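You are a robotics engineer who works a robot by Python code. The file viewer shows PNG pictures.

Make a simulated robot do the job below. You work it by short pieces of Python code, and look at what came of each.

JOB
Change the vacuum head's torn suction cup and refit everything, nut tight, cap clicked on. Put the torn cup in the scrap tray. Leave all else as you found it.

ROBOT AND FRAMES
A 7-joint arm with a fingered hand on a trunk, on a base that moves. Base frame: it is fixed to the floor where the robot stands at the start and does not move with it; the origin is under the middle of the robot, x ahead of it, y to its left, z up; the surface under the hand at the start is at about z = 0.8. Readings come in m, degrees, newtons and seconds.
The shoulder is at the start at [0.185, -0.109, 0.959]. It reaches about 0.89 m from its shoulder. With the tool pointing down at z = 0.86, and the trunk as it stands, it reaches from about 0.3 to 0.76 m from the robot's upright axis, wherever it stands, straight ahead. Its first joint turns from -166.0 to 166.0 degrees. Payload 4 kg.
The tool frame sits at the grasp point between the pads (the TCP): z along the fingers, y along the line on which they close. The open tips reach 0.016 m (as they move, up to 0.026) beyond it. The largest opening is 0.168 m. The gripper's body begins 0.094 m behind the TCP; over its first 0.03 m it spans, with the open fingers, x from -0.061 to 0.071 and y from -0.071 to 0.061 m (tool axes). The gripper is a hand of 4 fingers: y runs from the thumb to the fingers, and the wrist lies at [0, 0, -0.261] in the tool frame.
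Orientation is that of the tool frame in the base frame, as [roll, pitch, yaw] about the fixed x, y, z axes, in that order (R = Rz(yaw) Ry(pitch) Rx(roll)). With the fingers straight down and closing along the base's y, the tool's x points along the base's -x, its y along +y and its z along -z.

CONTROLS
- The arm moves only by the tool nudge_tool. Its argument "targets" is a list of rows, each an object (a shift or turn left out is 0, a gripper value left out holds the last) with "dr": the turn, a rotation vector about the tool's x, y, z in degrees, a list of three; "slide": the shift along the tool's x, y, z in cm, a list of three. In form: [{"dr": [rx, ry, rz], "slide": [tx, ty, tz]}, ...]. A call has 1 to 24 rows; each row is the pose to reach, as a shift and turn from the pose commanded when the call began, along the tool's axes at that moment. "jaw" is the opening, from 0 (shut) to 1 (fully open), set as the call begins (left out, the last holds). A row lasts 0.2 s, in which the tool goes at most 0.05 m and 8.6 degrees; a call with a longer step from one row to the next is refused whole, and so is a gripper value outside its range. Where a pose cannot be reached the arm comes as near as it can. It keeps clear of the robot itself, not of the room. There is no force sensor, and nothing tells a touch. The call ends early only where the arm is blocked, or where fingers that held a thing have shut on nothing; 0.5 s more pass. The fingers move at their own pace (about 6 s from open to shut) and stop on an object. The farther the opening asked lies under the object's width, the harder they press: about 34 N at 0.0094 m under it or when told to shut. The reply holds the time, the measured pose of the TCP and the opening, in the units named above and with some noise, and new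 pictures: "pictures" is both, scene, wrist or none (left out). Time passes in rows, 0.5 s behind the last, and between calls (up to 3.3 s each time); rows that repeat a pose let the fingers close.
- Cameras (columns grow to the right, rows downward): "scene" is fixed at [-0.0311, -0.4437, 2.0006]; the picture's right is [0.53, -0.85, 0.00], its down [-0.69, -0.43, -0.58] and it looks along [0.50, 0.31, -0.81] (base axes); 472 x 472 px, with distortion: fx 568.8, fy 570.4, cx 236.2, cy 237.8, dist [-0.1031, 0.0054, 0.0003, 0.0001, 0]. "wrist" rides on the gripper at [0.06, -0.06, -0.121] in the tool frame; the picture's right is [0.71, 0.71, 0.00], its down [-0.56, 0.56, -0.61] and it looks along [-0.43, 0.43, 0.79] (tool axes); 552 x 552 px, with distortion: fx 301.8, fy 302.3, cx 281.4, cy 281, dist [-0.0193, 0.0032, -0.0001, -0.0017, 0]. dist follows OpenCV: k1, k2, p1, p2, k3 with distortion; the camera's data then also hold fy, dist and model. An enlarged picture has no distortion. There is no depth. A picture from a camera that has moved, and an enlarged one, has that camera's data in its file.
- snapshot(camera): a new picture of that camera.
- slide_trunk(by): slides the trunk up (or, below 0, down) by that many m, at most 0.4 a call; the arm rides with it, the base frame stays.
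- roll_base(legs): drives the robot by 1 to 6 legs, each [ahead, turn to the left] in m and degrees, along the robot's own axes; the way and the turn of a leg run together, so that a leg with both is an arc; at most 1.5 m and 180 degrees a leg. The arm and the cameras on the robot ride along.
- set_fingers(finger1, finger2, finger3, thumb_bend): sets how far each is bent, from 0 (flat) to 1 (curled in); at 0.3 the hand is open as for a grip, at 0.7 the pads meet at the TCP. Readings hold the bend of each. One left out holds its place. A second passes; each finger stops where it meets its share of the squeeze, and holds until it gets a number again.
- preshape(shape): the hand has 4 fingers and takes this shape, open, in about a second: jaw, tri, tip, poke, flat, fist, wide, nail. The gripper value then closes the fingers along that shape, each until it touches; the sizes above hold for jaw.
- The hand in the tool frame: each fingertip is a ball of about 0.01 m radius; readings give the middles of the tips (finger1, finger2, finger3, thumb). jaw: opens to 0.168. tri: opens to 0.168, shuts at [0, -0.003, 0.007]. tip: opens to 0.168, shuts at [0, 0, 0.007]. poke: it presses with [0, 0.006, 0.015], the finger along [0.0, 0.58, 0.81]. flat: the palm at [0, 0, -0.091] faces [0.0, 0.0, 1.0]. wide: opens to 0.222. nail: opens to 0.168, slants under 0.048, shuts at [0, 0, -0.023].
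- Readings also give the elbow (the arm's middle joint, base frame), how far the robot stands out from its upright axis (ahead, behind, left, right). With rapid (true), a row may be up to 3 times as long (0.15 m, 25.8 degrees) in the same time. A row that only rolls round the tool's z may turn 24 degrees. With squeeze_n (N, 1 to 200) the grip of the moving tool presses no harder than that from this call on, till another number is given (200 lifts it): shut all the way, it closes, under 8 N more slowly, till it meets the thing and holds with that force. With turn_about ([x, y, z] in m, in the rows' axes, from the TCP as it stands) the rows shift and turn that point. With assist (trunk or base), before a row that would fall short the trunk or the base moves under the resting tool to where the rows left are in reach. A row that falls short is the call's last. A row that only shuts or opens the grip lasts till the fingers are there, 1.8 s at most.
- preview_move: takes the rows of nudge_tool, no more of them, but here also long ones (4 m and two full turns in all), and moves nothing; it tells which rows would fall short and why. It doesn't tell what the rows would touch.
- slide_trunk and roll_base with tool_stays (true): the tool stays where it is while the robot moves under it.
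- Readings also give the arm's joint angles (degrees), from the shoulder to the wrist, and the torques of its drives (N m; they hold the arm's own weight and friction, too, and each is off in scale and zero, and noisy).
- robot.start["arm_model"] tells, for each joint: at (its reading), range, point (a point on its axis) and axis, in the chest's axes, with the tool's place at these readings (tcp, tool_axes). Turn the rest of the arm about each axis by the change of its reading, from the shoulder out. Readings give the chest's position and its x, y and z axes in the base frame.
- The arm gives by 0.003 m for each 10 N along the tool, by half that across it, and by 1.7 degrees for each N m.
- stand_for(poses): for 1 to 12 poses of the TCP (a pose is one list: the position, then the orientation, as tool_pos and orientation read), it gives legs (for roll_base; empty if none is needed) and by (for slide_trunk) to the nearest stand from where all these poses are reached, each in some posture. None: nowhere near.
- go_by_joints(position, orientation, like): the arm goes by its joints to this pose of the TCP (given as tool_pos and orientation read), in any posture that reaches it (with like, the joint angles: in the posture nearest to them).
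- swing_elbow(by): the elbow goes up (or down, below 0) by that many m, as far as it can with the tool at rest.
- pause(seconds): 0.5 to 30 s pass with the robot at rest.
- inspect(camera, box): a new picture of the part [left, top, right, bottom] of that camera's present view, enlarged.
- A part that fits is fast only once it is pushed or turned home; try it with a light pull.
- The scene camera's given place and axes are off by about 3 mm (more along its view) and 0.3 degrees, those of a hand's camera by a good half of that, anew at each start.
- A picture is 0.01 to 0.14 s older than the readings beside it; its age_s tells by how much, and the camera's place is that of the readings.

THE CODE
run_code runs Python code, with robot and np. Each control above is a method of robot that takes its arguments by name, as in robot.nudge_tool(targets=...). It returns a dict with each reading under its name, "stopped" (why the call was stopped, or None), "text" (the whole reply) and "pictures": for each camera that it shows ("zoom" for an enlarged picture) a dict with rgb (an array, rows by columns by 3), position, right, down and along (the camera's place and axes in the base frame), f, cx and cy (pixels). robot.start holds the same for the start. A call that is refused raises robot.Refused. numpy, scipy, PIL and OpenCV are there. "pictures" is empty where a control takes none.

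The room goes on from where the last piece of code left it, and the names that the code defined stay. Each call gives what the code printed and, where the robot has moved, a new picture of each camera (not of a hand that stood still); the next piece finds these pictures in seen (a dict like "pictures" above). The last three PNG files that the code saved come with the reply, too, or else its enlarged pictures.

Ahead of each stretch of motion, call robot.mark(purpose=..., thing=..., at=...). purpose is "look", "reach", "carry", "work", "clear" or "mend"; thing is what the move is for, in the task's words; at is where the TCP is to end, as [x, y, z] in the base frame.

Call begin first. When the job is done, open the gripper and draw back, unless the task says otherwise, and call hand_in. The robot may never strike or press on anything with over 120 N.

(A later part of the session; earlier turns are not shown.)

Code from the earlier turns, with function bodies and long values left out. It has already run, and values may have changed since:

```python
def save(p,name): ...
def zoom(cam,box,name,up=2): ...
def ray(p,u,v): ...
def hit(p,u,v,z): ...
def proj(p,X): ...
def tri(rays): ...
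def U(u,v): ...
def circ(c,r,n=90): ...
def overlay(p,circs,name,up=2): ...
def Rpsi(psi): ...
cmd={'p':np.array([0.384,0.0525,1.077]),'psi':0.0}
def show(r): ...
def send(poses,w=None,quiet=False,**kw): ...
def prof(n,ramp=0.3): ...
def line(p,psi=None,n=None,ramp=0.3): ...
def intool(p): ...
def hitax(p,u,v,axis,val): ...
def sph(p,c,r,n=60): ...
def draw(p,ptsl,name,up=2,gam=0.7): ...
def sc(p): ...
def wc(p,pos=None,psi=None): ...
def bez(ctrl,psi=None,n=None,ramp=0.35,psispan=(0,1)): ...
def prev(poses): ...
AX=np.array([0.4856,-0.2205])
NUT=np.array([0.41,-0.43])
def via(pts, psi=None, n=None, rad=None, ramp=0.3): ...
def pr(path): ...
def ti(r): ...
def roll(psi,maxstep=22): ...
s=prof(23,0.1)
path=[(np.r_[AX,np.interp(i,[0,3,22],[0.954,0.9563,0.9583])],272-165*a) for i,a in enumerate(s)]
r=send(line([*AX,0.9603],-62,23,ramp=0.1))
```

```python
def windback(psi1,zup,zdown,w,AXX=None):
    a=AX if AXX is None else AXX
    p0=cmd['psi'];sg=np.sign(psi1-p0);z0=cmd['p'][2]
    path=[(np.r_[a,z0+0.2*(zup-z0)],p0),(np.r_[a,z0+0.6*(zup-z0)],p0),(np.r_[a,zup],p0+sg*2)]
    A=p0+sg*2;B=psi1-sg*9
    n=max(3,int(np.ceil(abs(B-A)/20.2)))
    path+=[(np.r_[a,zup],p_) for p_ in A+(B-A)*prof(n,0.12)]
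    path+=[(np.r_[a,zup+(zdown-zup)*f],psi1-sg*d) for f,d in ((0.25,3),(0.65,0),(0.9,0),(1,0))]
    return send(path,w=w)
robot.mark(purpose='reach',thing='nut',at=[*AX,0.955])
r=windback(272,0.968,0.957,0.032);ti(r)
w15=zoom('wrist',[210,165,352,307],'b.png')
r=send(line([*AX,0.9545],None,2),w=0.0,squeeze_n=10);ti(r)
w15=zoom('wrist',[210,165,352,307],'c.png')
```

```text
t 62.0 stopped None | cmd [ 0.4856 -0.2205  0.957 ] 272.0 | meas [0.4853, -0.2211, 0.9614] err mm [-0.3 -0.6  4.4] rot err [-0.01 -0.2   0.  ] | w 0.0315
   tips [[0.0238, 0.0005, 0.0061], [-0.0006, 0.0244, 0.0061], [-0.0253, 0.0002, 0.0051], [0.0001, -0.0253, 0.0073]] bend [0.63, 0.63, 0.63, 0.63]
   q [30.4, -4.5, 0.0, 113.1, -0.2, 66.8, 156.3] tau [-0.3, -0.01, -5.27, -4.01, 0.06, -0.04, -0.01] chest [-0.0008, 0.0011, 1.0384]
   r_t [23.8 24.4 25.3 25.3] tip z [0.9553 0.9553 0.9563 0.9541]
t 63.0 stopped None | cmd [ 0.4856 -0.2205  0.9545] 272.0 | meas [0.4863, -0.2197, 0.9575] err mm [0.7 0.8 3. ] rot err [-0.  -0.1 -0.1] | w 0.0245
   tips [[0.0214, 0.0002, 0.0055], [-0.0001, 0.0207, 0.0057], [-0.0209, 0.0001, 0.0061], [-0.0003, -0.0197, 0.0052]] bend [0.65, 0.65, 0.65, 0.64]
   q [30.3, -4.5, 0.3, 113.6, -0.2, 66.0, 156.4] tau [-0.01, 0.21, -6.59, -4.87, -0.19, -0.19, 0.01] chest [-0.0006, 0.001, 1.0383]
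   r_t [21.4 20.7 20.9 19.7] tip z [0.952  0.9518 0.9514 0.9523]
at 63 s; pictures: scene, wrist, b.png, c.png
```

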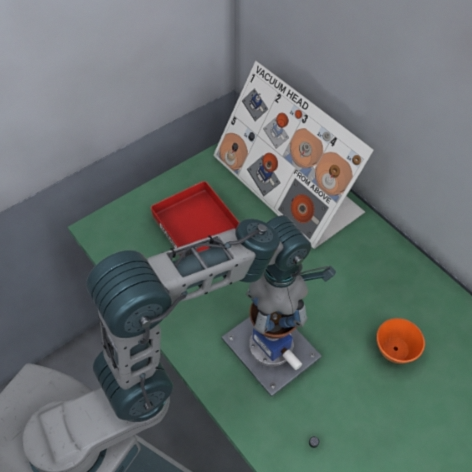

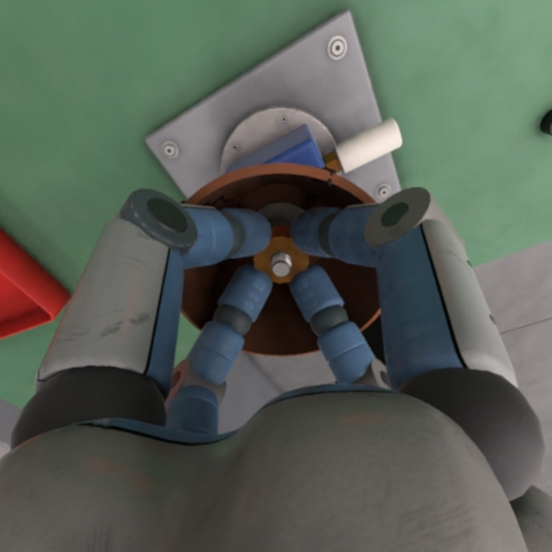

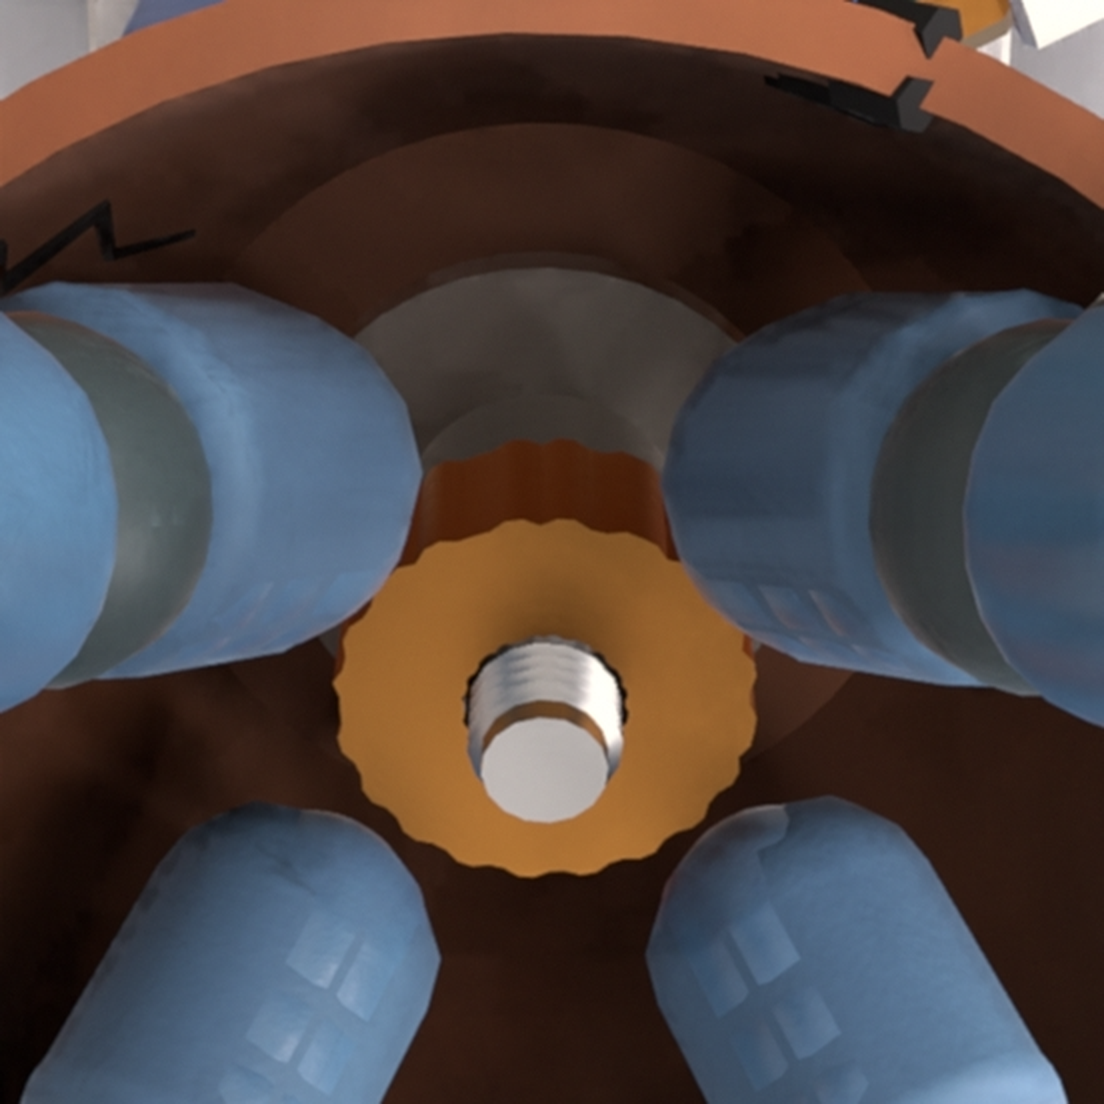

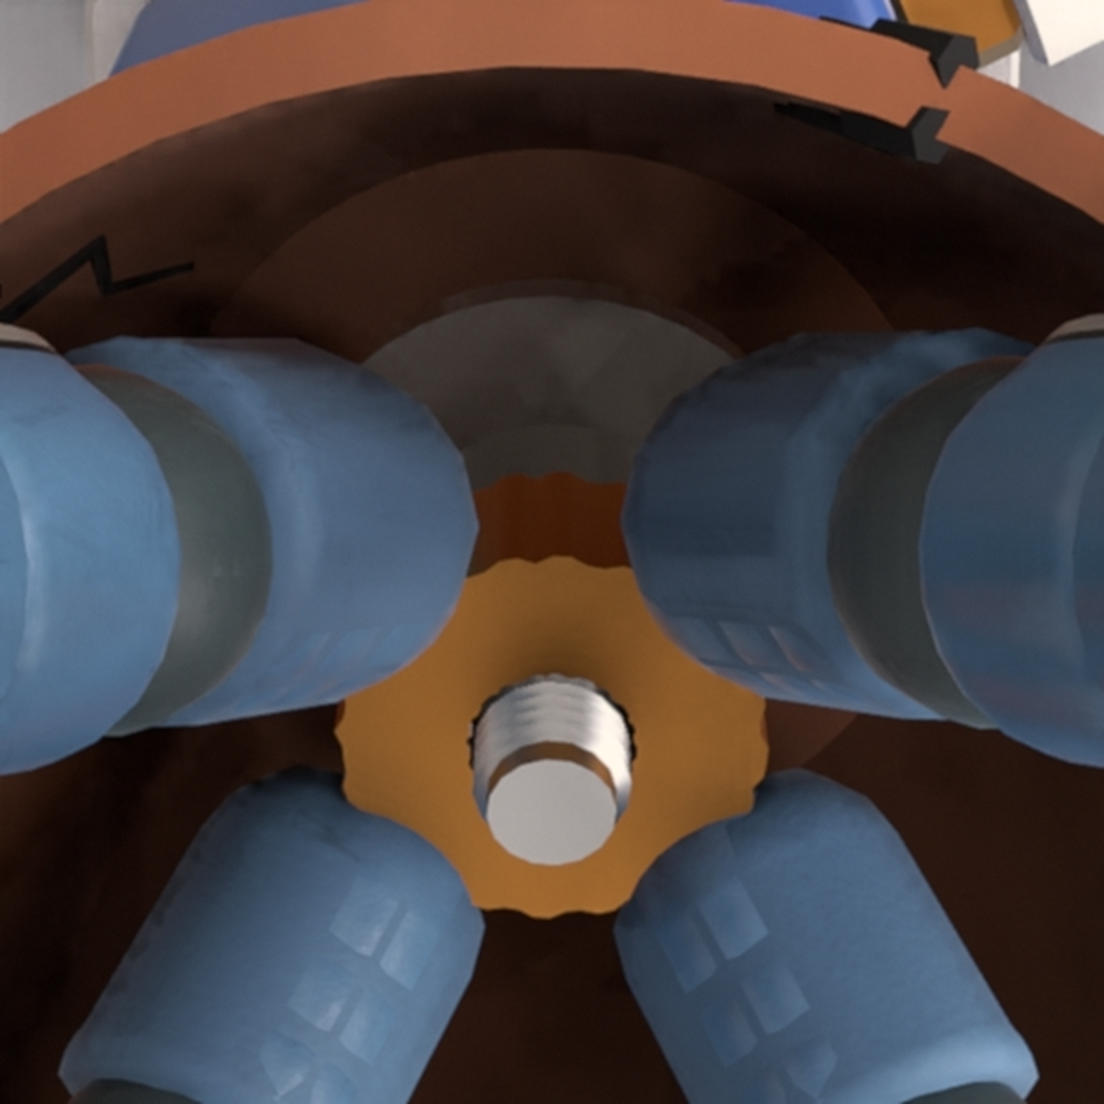

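```python
robot.mark(purpose='work',thing='nut',at=[*AX,0.961])
path=[(np.r_[AX,np.interp(i,[0,3,22],[0.9555,0.958,0.9596])],272-165*a) for i,a in enumerate(prof(23,0.1))]
r=send(path);ti(r)
w16=zoom('wrist',[210,165,352,307],'c.png')
```

```text
t 68.1 stopped None | cmd [ 0.4856 -0.2205  0.9596] 107.0 | meas [0.4842, -0.2216, 0.9585] err mm [-1.4 -1.1 -1.1] rot err [0.03 0.1  0.1 ] | w 0.025
   tips [[0.0214, 0.0002, 0.0055], [-0.0001, 0.0207, 0.0057], [-0.0209, 0.0001, 0.0061], [-0.0003, -0.0197, 0.0052]] bend [0.65, 0.65, 0.65, 0.64]
   q [52.6, -37.3, 5.0, 107.8, 0.0, 67.3, 1.7] tau [0.15, 0.46, -11.5, -8.05, -0.09, -0.16, 0.03] chest [0.0001, 0.0001, 1.0387]
   r_t [21.4 20.7 20.9 19.7] tip z [0.953  0.9528 0.9524 0.9533]
at 68 s; pictures: scene, wrist, c.png
```

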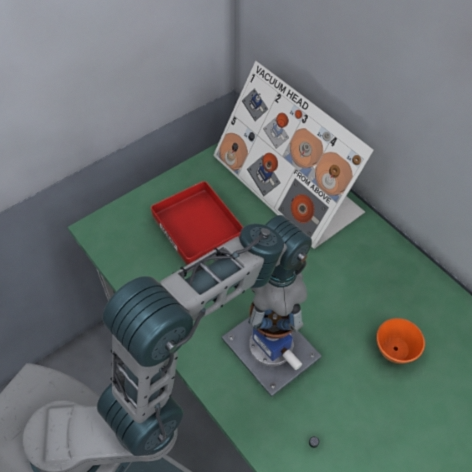

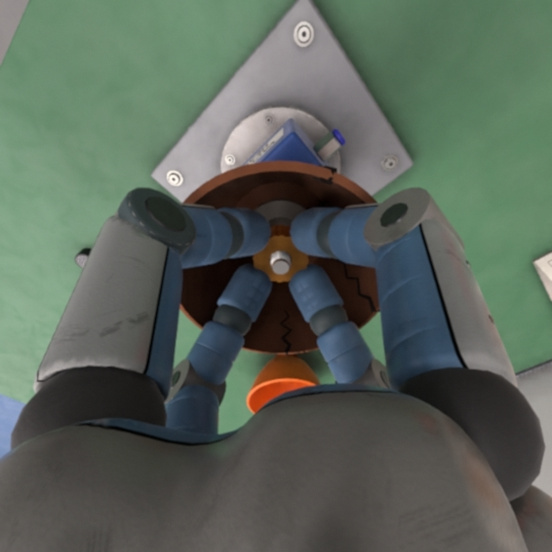

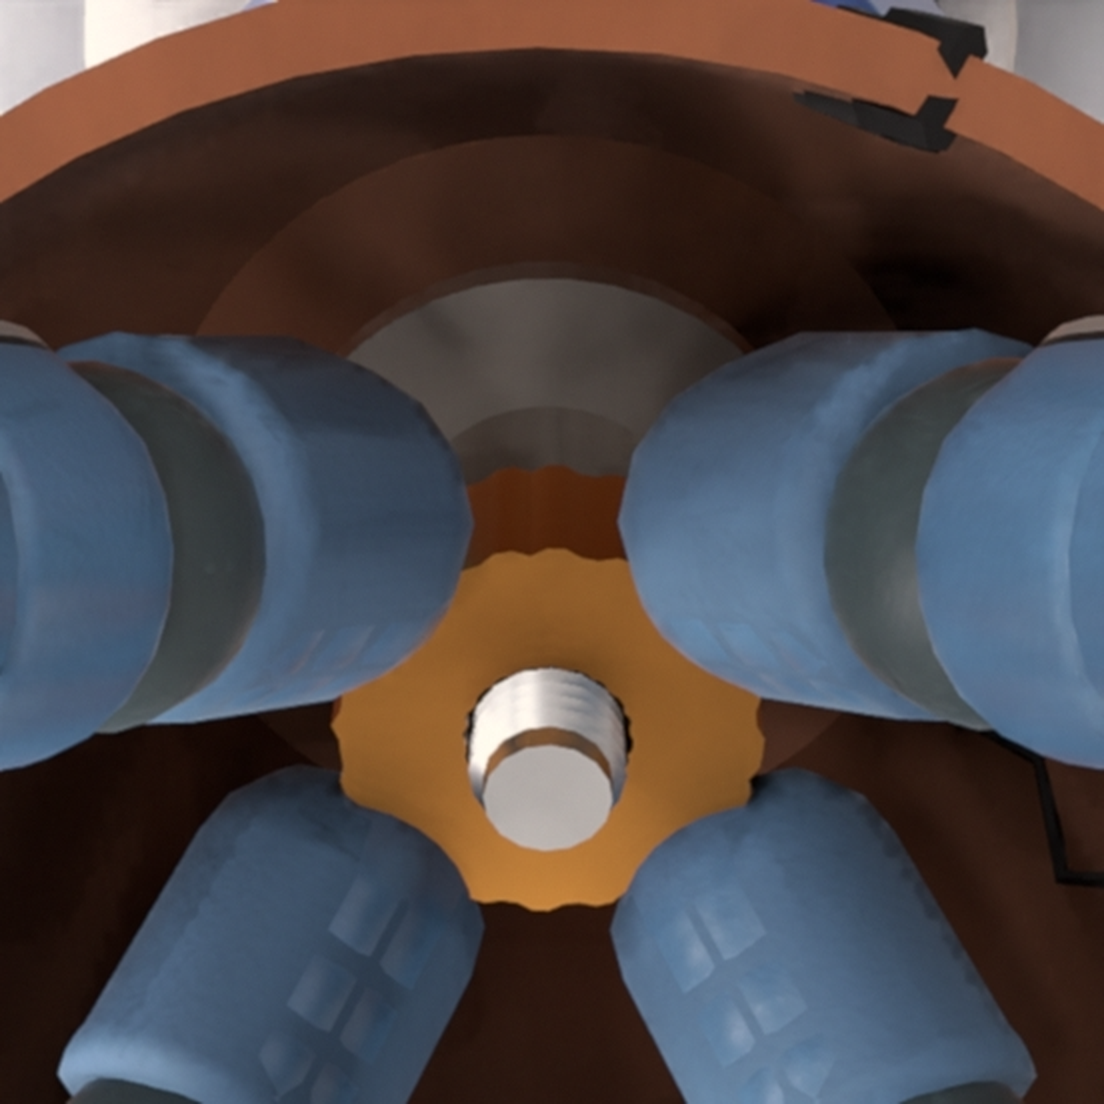

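```python
r=send(line([*AX,0.9602],-62,23,ramp=0.1));ti(r)
w17=zoom('wrist',[210,165,352,307],'c.png')
```

```text
t 73.3 stopped None | cmd [ 0.4856 -0.2205  0.9602] -62.0 | meas [0.4859, -0.2211, 0.9586] err mm [ 0.3 -0.6 -1.6] rot err [ 0.05  0.09 -0.1 ] | w 0.0238
   tips [[0.0214, 0.0002, 0.0055], [-0.0001, 0.0207, 0.0057], [-0.0209, 0.0001, 0.0061], [-0.0003, -0.0197, 0.0052]] bend [0.65, 0.65, 0.65, 0.64]
   q [65.7, -54.7, 10.7, 100.5, 0.0, 68.9, -162.8] tau [0.14, 0.28, -13.09, -8.27, -0.09, -0.34, 0.03] chest [-0.0, 0.0001, 1.0387]
   r_t [21.4 20.7 20.9 19.7] tip z [0.9531 0.9529 0.9525 0.9534]
at 73 s; pictures: scene, wrist, c.png
```

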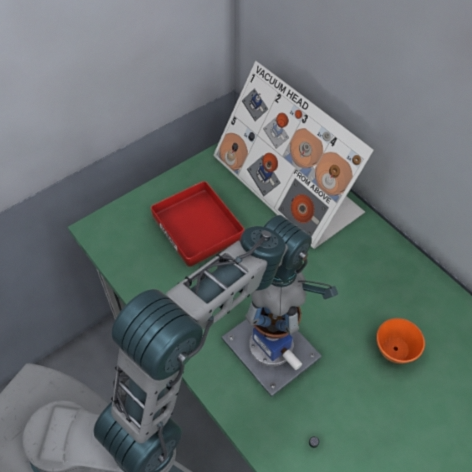

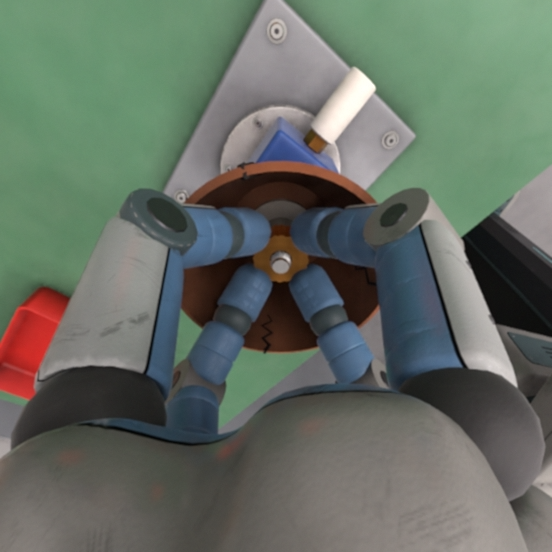

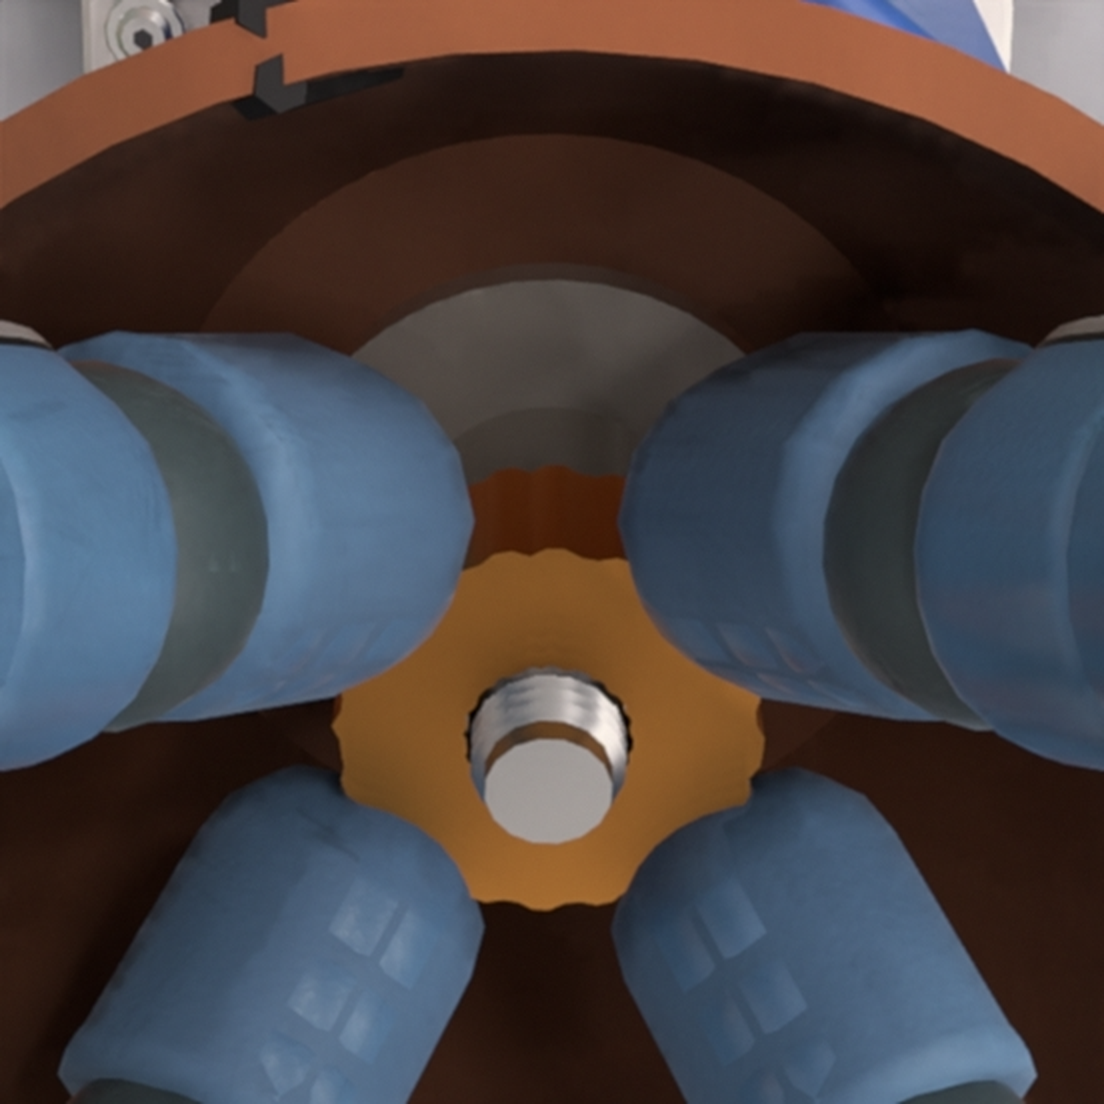

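```python
turned=1000.0
def top(): return 0.949+turned/240000
def unscrew_cycle():
    global turned
    zc=max(0.9545,top()+0.0015)
    robot.mark(purpose='reach',thing='nut',at=[*AX,zc])
    r=windback(272,max(0.967,zc+0.004),max(0.9575,zc),0.032)
    if r['stopped']: return r
    r=send(line([*AX,zc],None,2),w=0.0,squeeze_n=10);ti(r)
    T=np.array(r['fingertips'])
    if r['stopped'] or np.hypot(T[:,0],T[:,1]).mean()<0.018: print('bad grip');return r
    zn=r['tool_pos'][2]
    robot.mark(purpose='work',thing='nut',at=[*AX,zn+0.0027])
    z1=zn+0.0012;z2=zn+0.003
    path=[(np.r_[AX,(zc+z1)/2],269),(np.r_[AX,z1],261)]
    path+=[(np.r_[AX,z1],p_) for p_ in 261+(-52-261)*prof(16,0.1)]
    path+=[(np.r_[AX,(z1+z2)/2],-59.5),(np.r_[AX,z2],-62)]
    r=send(path);ti(r);turned+=334
    return r
r=unscrew_cycle();print(turned,top())
w17=zoom('wrist',[210,165,352,307],'c.png')
```

```text
t 78.4 stopped None | cmd [ 0.4856 -0.2205  0.9575] 272.0 | meas [0.4852, -0.2197, 0.9599] err mm [-0.4  0.8  2.4] rot err [-0.11 -0.2  -0.1 ] | w 0.0299
   tips [[0.0253, 0.0002, 0.0069], [0.0001, 0.0256, 0.0077], [-0.0249, -0.0001, 0.007], [0.0002, -0.0253, 0.0076]] bend [0.63, 0.63, 0.63, 0.63]
   q [29.3, -2.9, -0.1, 113.4, -0.1, 66.5, 155.8] tau [-0.06, 0.08, -6.96, -5.12, -0.01, -0.12, -0.01] chest [-0.0008, -0.0012, 1.0383]
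t 79.4 stopped None | cmd [ 0.4856 -0.2205  0.9547] 272.0 | meas [0.4861, -0.2213, 0.9553] err mm [ 0.5 -0.8  0.6] rot err [-0.1 -0.1  0. ] | w 0.0219
   tips [[0.0196, 0.0005, 0.0058], [-0.0007, 0.0191, 0.006], [-0.0198, -0.0003, 0.0055], [0.0005, -0.019, 0.0065]] bend [0.65, 0.65, 0.65, 0.65]
   q [29.3, -2.9, 0.3, 113.8, -0.2, 65.8, 155.7] tau [0.27, 0.2, -7.34, -5.79, -0.07, -0.2, 0.02] chest [-0.0006, -0.0013, 1.0383]
   r_t [19.6 19.1 19.8 19. ] tip z [0.9495 0.9493 0.9498 0.9488]
t 83.7 stopped None | cmd [ 0.4856 -0.2205  0.9583] -62.0 | meas [0.4847, -0.2201, 0.9567] err mm [-0.9  0.4 -1.6] rot err [0.1 0.4 0.2] | w 0.0222
   tips [[0.0196, 0.0005, 0.0058], [-0.0004, 0.0204, 0.0078], [-0.0198, -0.0003, 0.0055], [0.0005, -0.019, 0.0065]] bend [0.65, 0.65, 0.65, 0.65]
   q [66.9, -56.3, 11.6, 99.5, 0.1, 69.1, -162.9] tau [0.33, 0.48, -11.58, -7.22, -0.02, 0.11, -0.01] chest [-0.0003, -0.0015, 1.0379]
   r_t [19.6 20.4 19.8 19. ] tip z [0.9509 0.9489 0.9512 0.9502]
1334.0 0.9545583333333333
at 84 s; pictures: scene, wrist, c.png
```

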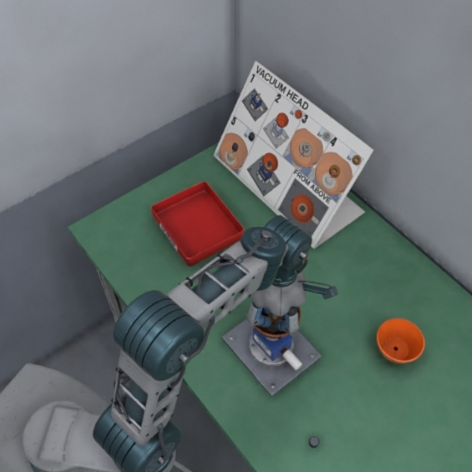

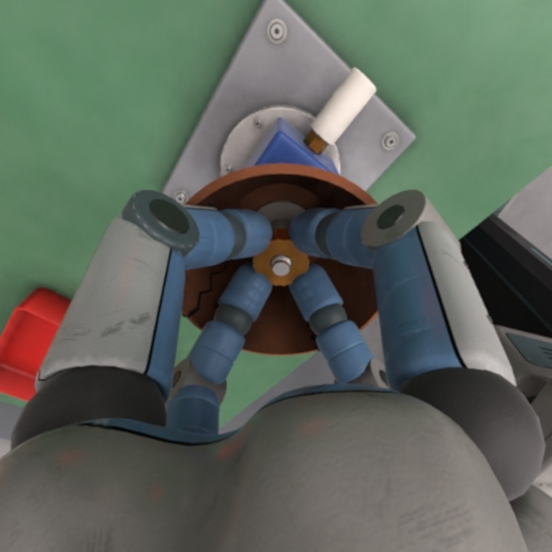

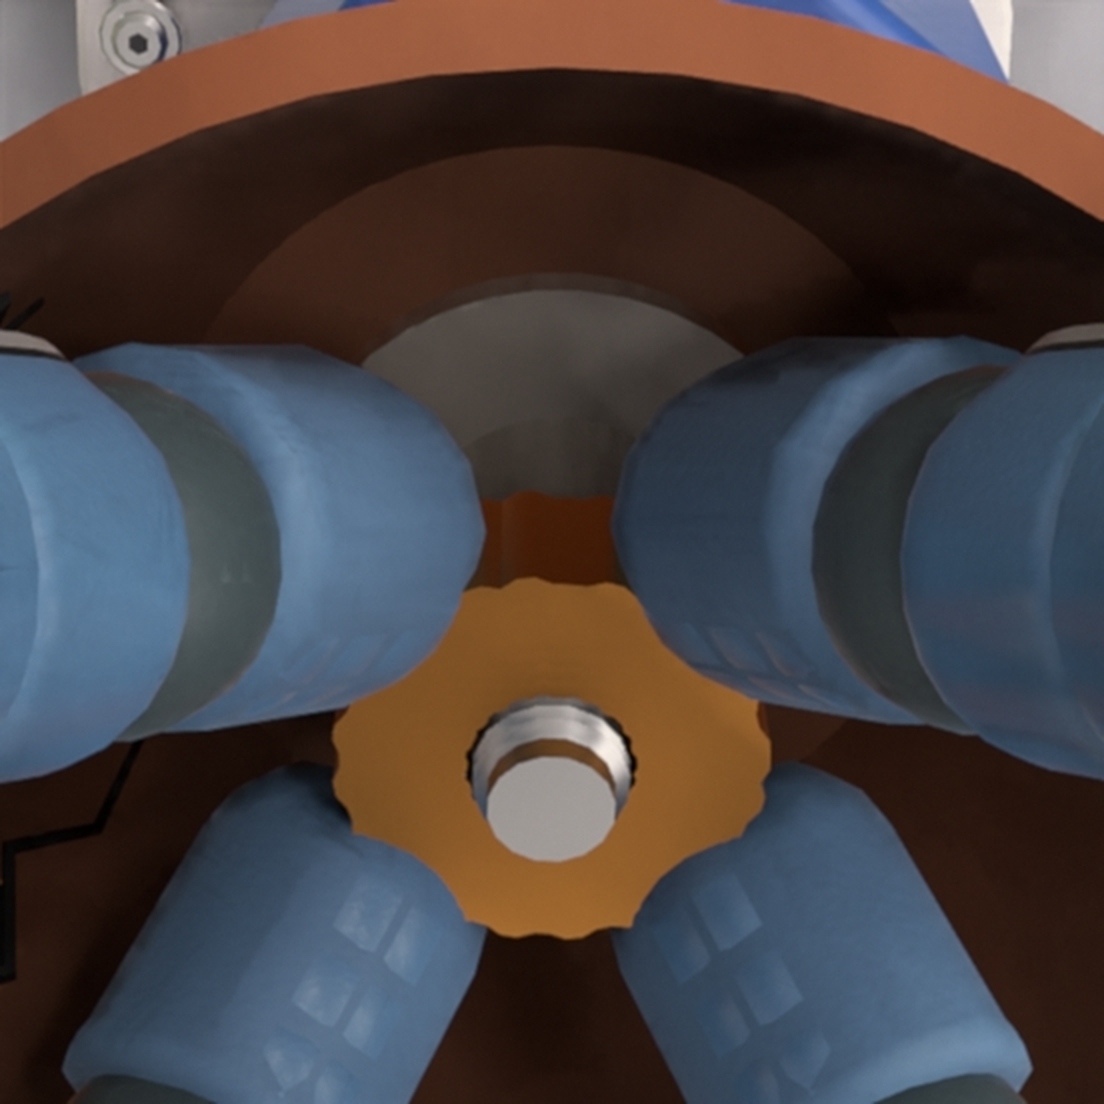

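```python
r=send(line([*AX,0.9605],None,1));ti(r)
w17=zoom('wrist',[210,165,352,307],'c.png')
```

```text
t 84.4 stopped None | cmd [ 0.4856 -0.2205  0.9605] -62.0 | meas [0.4847, -0.2201, 0.9572] err mm [-0.9  0.4 -3.3] rot err [ 0.05  0.31 -0.1 ] | w 0.0219
   tips [[0.0203, -0.0006, 0.0066], [-0.0004, 0.0204, 0.0078], [-0.0198, -0.0003, 0.0055], [0.0005, -0.019, 0.0065]] bend [0.65, 0.65, 0.65, 0.65]
   q [66.8, -56.2, 11.5, 99.5, 0.1, 69.2, -162.7] tau [-0.3, 0.62, -13.67, -9.05, -0.09, 0.08, -0.05] chest [0.001, -0.0003, 1.0389]
   r_t [20.3 20.4 19.8 19. ] tip z [0.9506 0.9494 0.9517 0.9507]
at 84 s; pictures: scene, wrist, c.png
```

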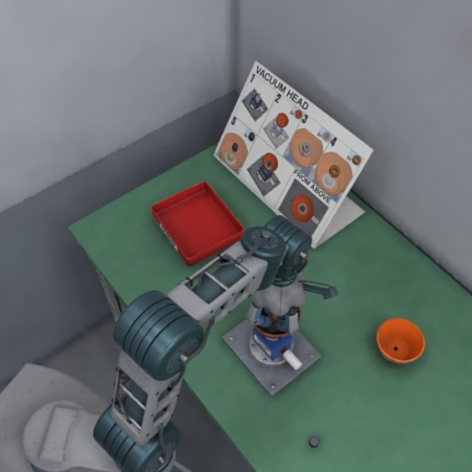

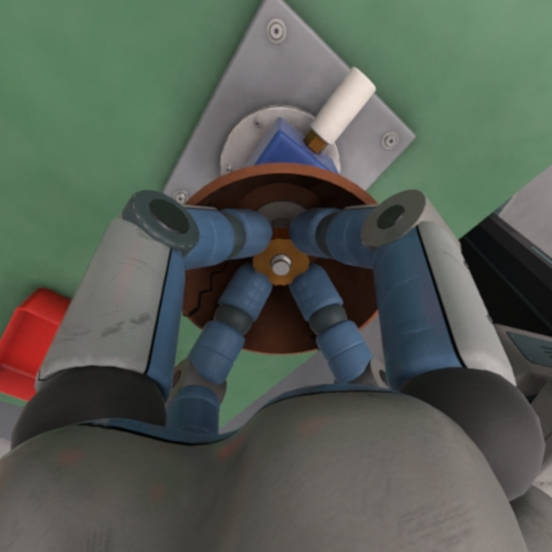

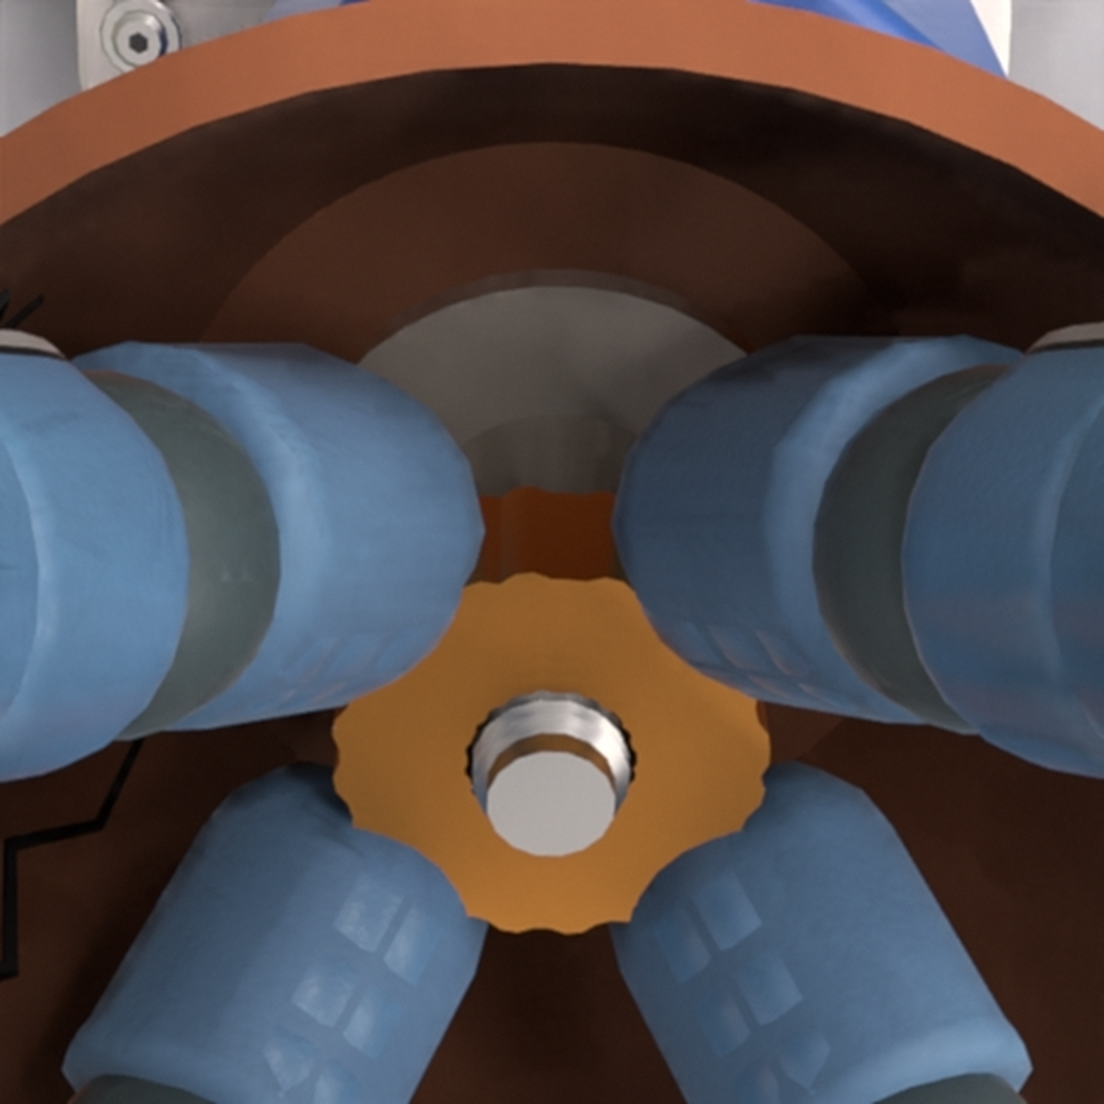

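```python
def unscrew_cycle():
    global turned
    zc=top()+0.003
    robot.mark(purpose='reach',thing='nut',at=[*AX,zc])
    r=windback(272,max(0.966,zc),max(0.959,zc),0.032)
    if r['stopped']: return r,False
    r=send(line([*AX,zc],None,2 if zc<0.959 else 1),w=0.0,squeeze_n=10,quiet=True);ti(r)
    T=np.array(r['fingertips'])
    if r['stopped'] or not 0.018<np.hypot(T[:,0],T[:,1]).mean()<0.023: print('bad grip');return r,False
    zn=(r['tool_pos'][2]+zc)/2
    z1=zn+0.0015;z2=zn+0.0042
    robot.mark(purpose='work',thing='nut',at=[*AX,z2])
    path=[(np.r_[AX,(zc+z1)/2],269),(np.r_[AX,z1],261)]
    path+=[(np.r_[AX,z1],p_) for p_ in 261+(-52-261)*prof(16,0.1)]
    path+=[(np.r_[AX,(z1+z2)/2],-59.5),(np.r_[AX,z2],-62)]
    r=send(path);ti(r);turned+=334
    held=(r['tool_pos'][2]-z2<-0.0011) and r['joint torques'][3]<-7.4 and not r['stopped']
    print('== turned',turned,'top',round(top(),4),'held',held)
    return r,held
for k in range(3):
    r,held=unscrew_cycle()
    if not held: break
w17=zoom('wrist',[210,165,352,307],'c.png')
```

```text
t 89.5 stopped None | cmd [ 0.4856 -0.2205  0.959 ] 272.0 | meas [0.4862, -0.22, 0.9608] err mm [0.6 0.5 1.8] rot err [-0.21 -0.19 -0.1 ] | w 0.0325
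   tips [[0.0253, -0.0002, 0.0061], [0.0007, 0.0255, 0.0073], [-0.0243, 0.0002, 0.0058], [-0.0007, -0.0252, 0.0049]] bend [0.63, 0.63, 0.63, 0.62]
   q [28.9, -2.4, -0.1, 113.3, 0.3, 66.5, 155.3] tau [0.22, 0.21, -7.6, -5.91, 0.05, -0.21, 0.0] chest [0.0005, 0.0001, 1.0392]
   r_t [20.2 22.7 21.1 21.1] tip z [0.9523 0.9521 0.9521 0.952 ]
t 95.2 stopped None | cmd [ 0.4856 -0.2205  0.9619] -62.0 | meas [0.4858, -0.2209, 0.9624] err mm [ 0.2 -0.4  0.5] rot err [0.27 0.08 0.  ] | w 0.0268
   tips [[0.0202, -0.0008, 0.0056], [0.0011, 0.021, 0.0061], [-0.0211, -0.0005, 0.0058], [0.0003, -0.0211, 0.0059]] bend [0.65, 0.64, 0.65, 0.64]
   q [66.3, -55.3, 11.1, 99.4, -0.4, 69.7, -162.6] tau [-0.22, 0.25, -10.99, -6.53, -0.05, -0.07, 0.05] chest [0.0006, -0.0001, 1.0394]
   r_t [20.2 21.  21.1 21.1] tip z [0.9568 0.9563 0.9566 0.9565]
== turned 1668.0 top 0.9559 held False
at 95 s; pictures: scene, wrist, c.png
```

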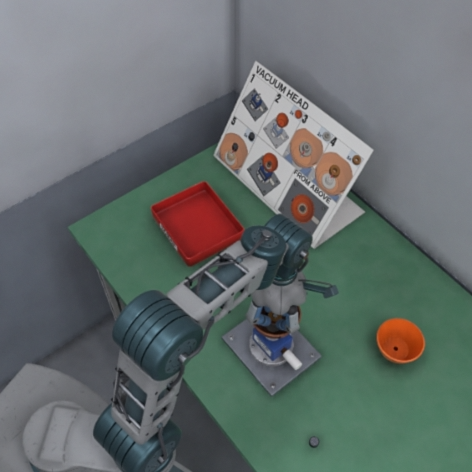

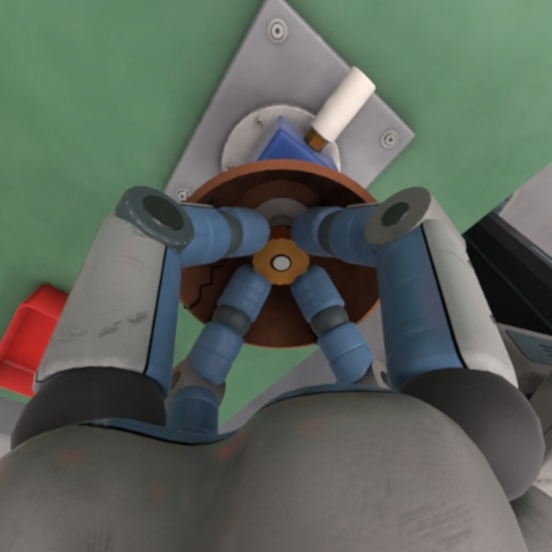

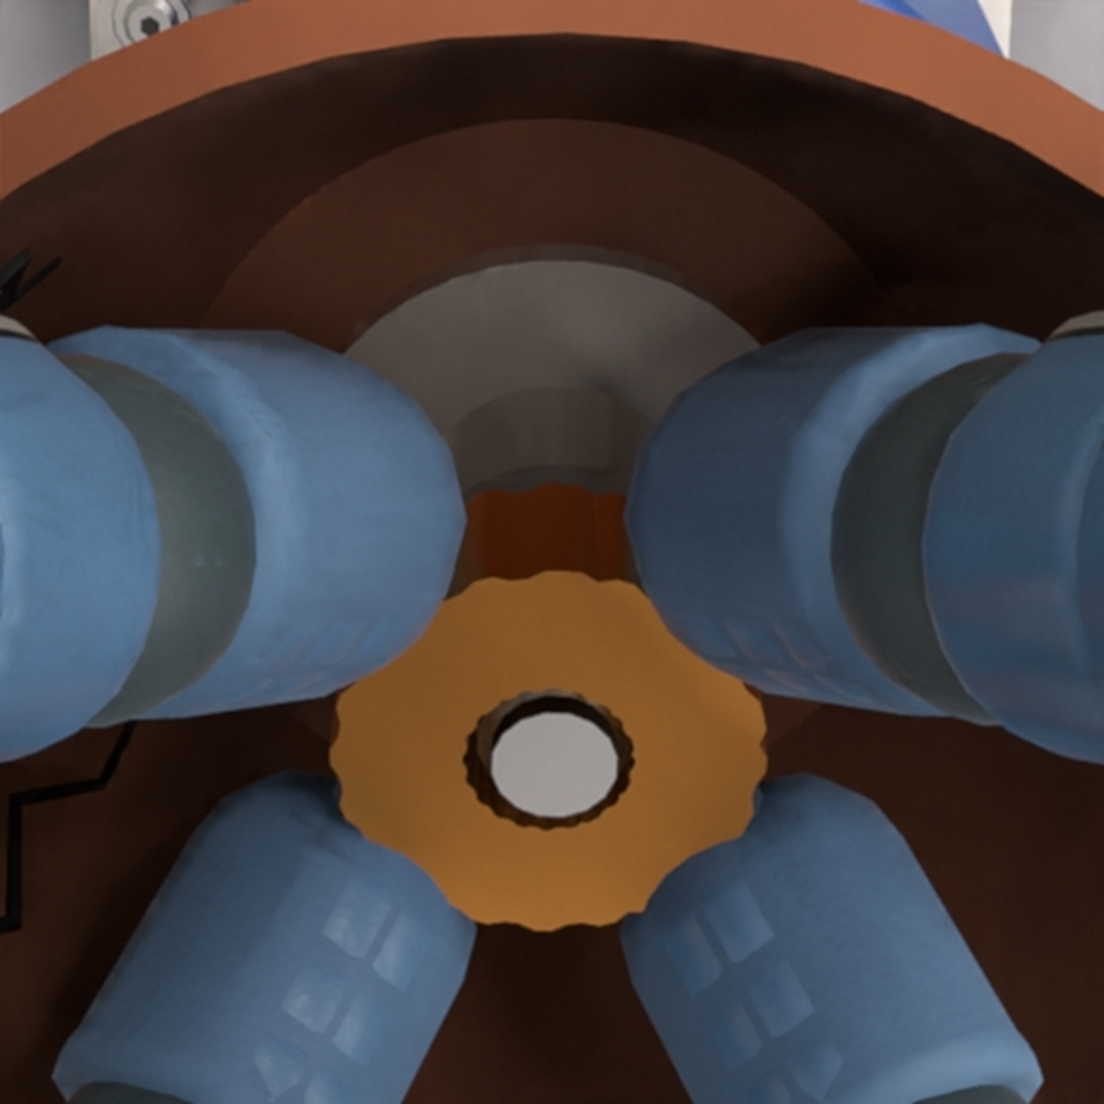

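```python
robot.mark(purpose='carry',thing='nut',at=[*NUT,0.817])
r=send(line([*AX,1.003],None,7,ramp=0.5));ti(r)
w18=zoom('wrist',[210,165,352,307],'c.png');P18=(cmd['p'].copy(),cmd['psi'])
s18=zoom('scene',[236,273,315,352],'b.png')
model3=[(0.969,0.050),(0.9586,0.004),(0.938,0.0055),(0.938,0.011),(0.926,0.011),(0.926,0.020),(0.923,0.029)]
draw(wc(w18),[circ((*AX,h),rr,50) for h,rr in model3],'a.png')
```

```text
t 97.0 stopped None | cmd [ 0.4856 -0.2205  1.003 ] -62.0 | meas [0.485, -0.2199, 1.0027] err mm [-0.6  0.6 -0.3] rot err [ 0.14  0.04 -0.1 ] | w 0.0268
   tips [[0.0202, -0.0008, 0.0056], [0.0, 0.0224, 0.0061], [-0.0211, -0.0005, 0.0058], [0.0003, -0.0211, 0.0059]] bend [0.65, 0.64, 0.65, 0.64]
   q [64.8, -53.4, 8.6, 94.4, -0.6, 77.2, -162.7] tau [0.13, 0.56, -10.27, -7.27, 0.05, 0.04, -0.03] chest [0.0007, -0.0, 1.0394]
   r_t [20.2 22.4 21.1 21.1] tip z [0.9971 0.9966 0.9969 0.9968]
at 97 s; pictures: scene, wrist, c.png, b.png, a.png
```

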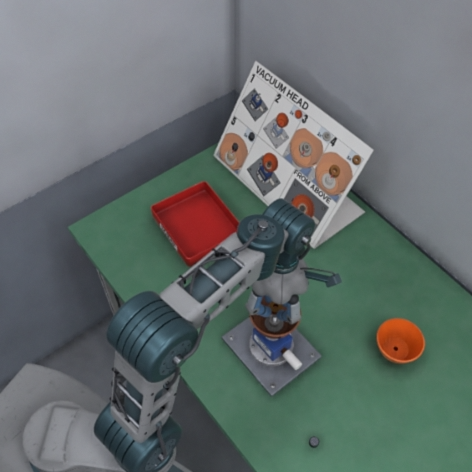

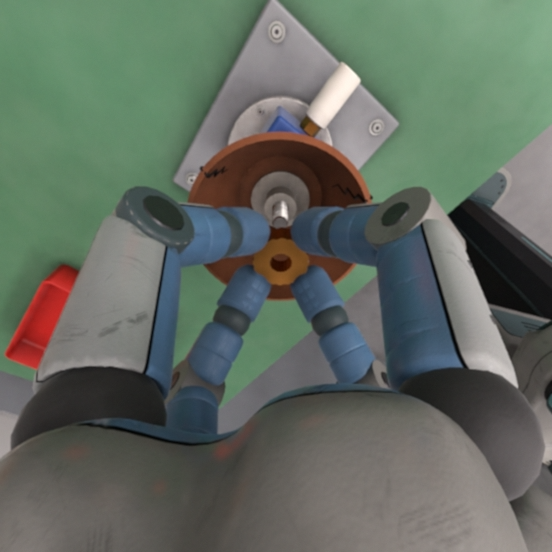

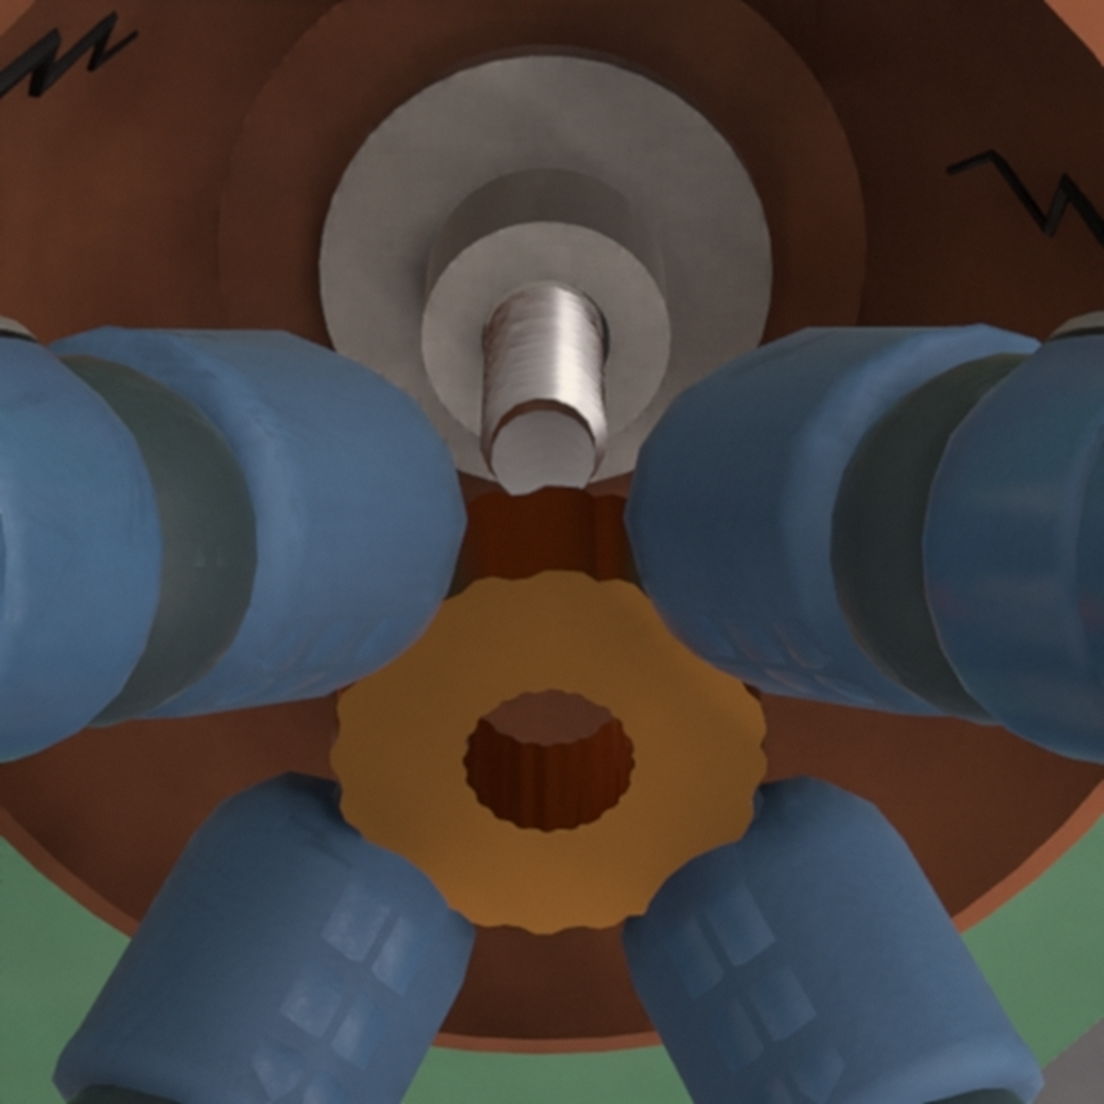

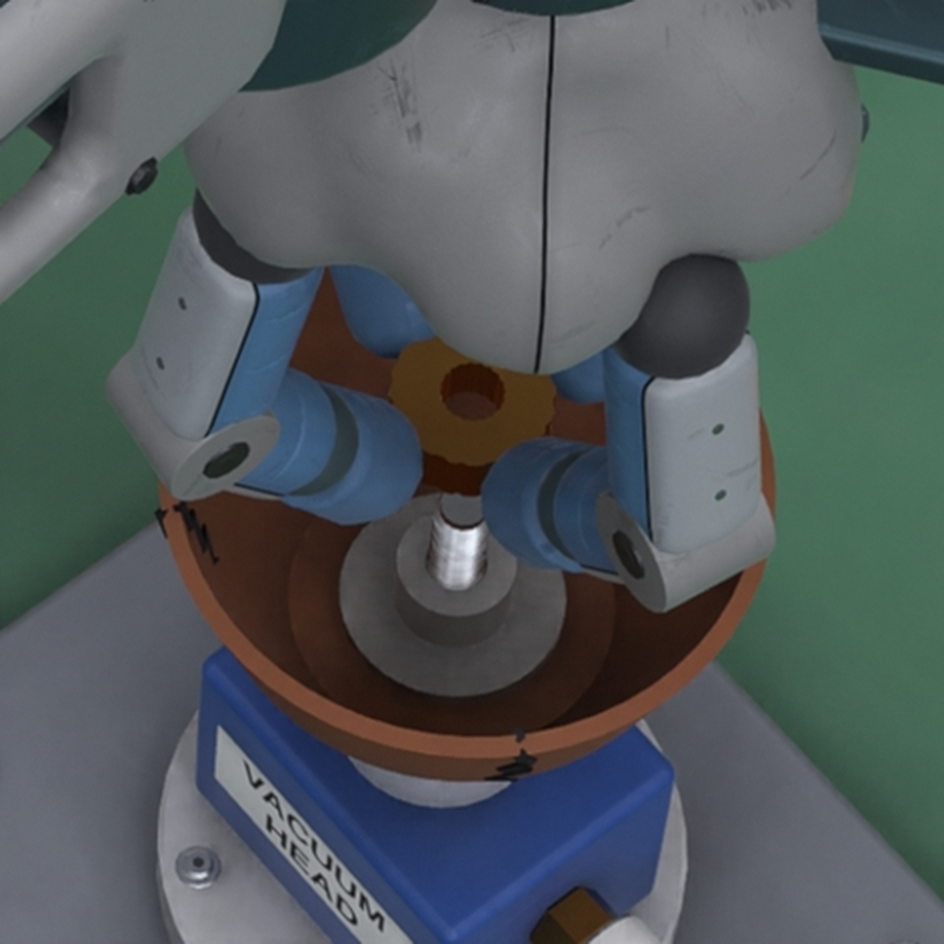

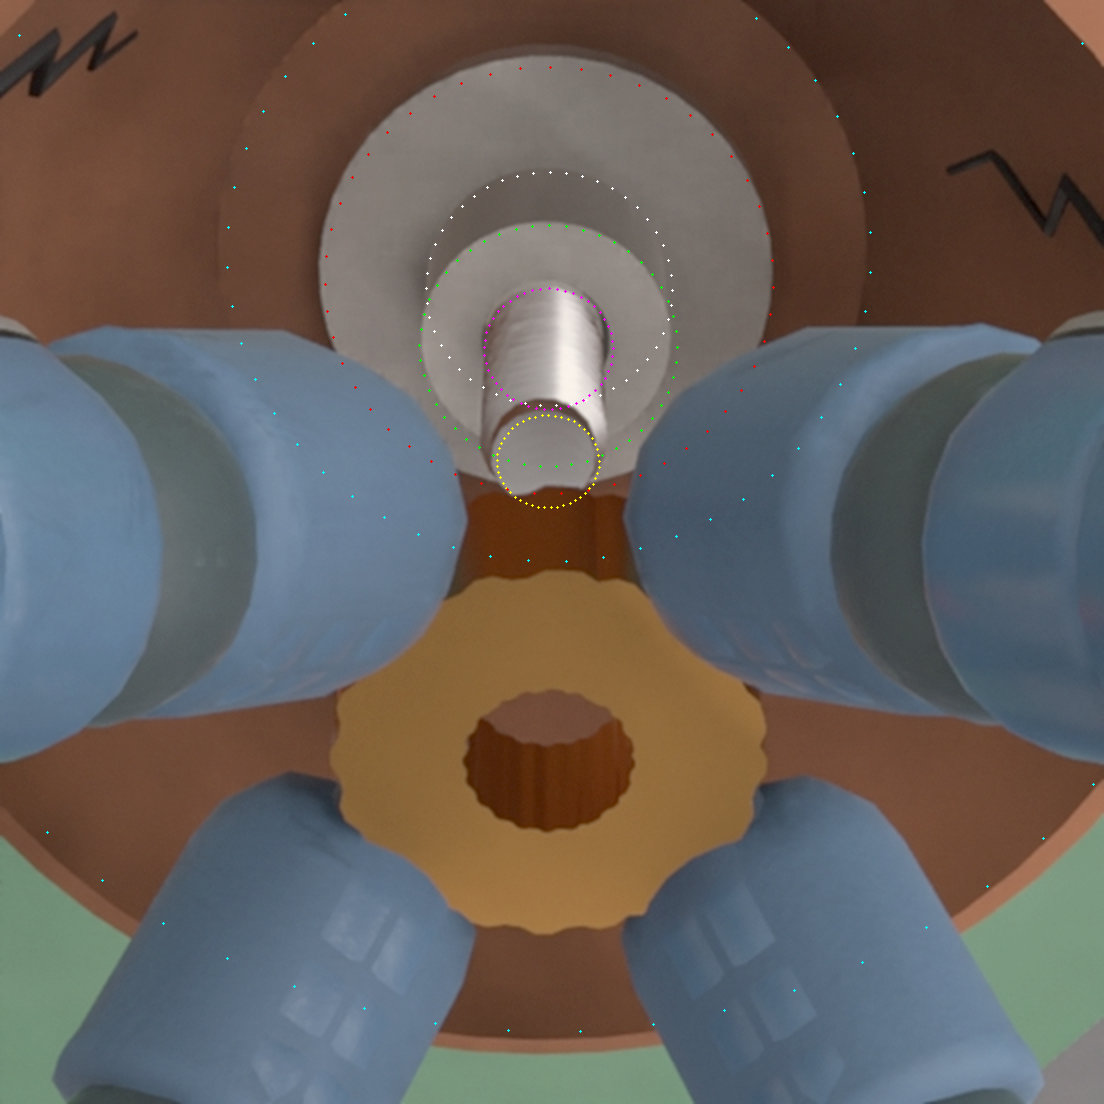

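```python
path=via([[*NUT,1.012],[*NUT,0.8165]],0,17,[(0.09,0.13)],ramp=0.35)
pr(path);t=prev(path);print(t)
if t.startswith('every'):
    r=send(path);ti(r)
    w19=zoom('wrist',[210,165,352,307],'c.png')
```

```text
[ 0.4846 -0.2232  1.0031] -61 0.003
[ 0.4817 -0.2313  1.0035] -60 0.011
[ 0.4769 -0.2447  1.004 ] -56 0.026
[ 0.4701 -0.2635  1.0048] -52 0.046
[ 0.4613 -0.2877  1.0059] -47 0.071
[ 0.4507 -0.3173  1.0072] -43 0.103
[ 0.4391 -0.3493  1.0085] -38 0.137
[ 0.4278 -0.3806  1.0026] -33 0.17
[ 0.4186 -0.406   0.9825] -29 0.197
[ 0.4133 -0.421   0.9526] -24 0.213
[ 0.4107 -0.4279  0.9194] -19 0.221
[ 0.41   -0.4299  0.888 ] -15 0.223
[ 0.41   -0.43    0.8623] -10 0.223
[ 0.41   -0.43    0.8422] -6 0.223
[ 0.41   -0.43    0.8279] -2 0.223
[ 0.41   -0.43    0.8194] -1 0.223
[ 0.41   -0.43    0.8165] 0 0.223
every row is in reach
fingertips at the last pose, as now bent (base frame): [[0.389, -0.43, 0.811], [0.41, -0.408, 0.811], [0.431, -0.43, 0.811], [0.41, -0.451, 0.811]]
t 100.9 stopped None | cmd [ 0.41   -0.43    0.8165] 0.0 | meas [0.4098, -0.4297, 0.8172] err mm [-0.2  0.3  0.7] rot err [ 0.1 -0.  -0. ] | w 0.026
   tips [[0.0202, -0.0008, 0.0056], [0.0, 0.0224, 0.0061], [-0.0211, -0.0005, 0.0058], [0.0003, -0.0211, 0.0059]] bend [0.65, 0.64, 0.65, 0.64]
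   q [76.3, -35.4, 32.6, 98.7, -0.1, 48.8, -130.9] tau [0.37, 0.04, -14.07, -5.54, -0.01, -0.18, -0.01] chest [-0.0002, 0.0005, 1.0401]
   r_t [20.2 22.4 21.1 21.1] tip z [0.8116 0.8111 0.8114 0.8113]
at 101 s; pictures: scene, wrist, c.png
```

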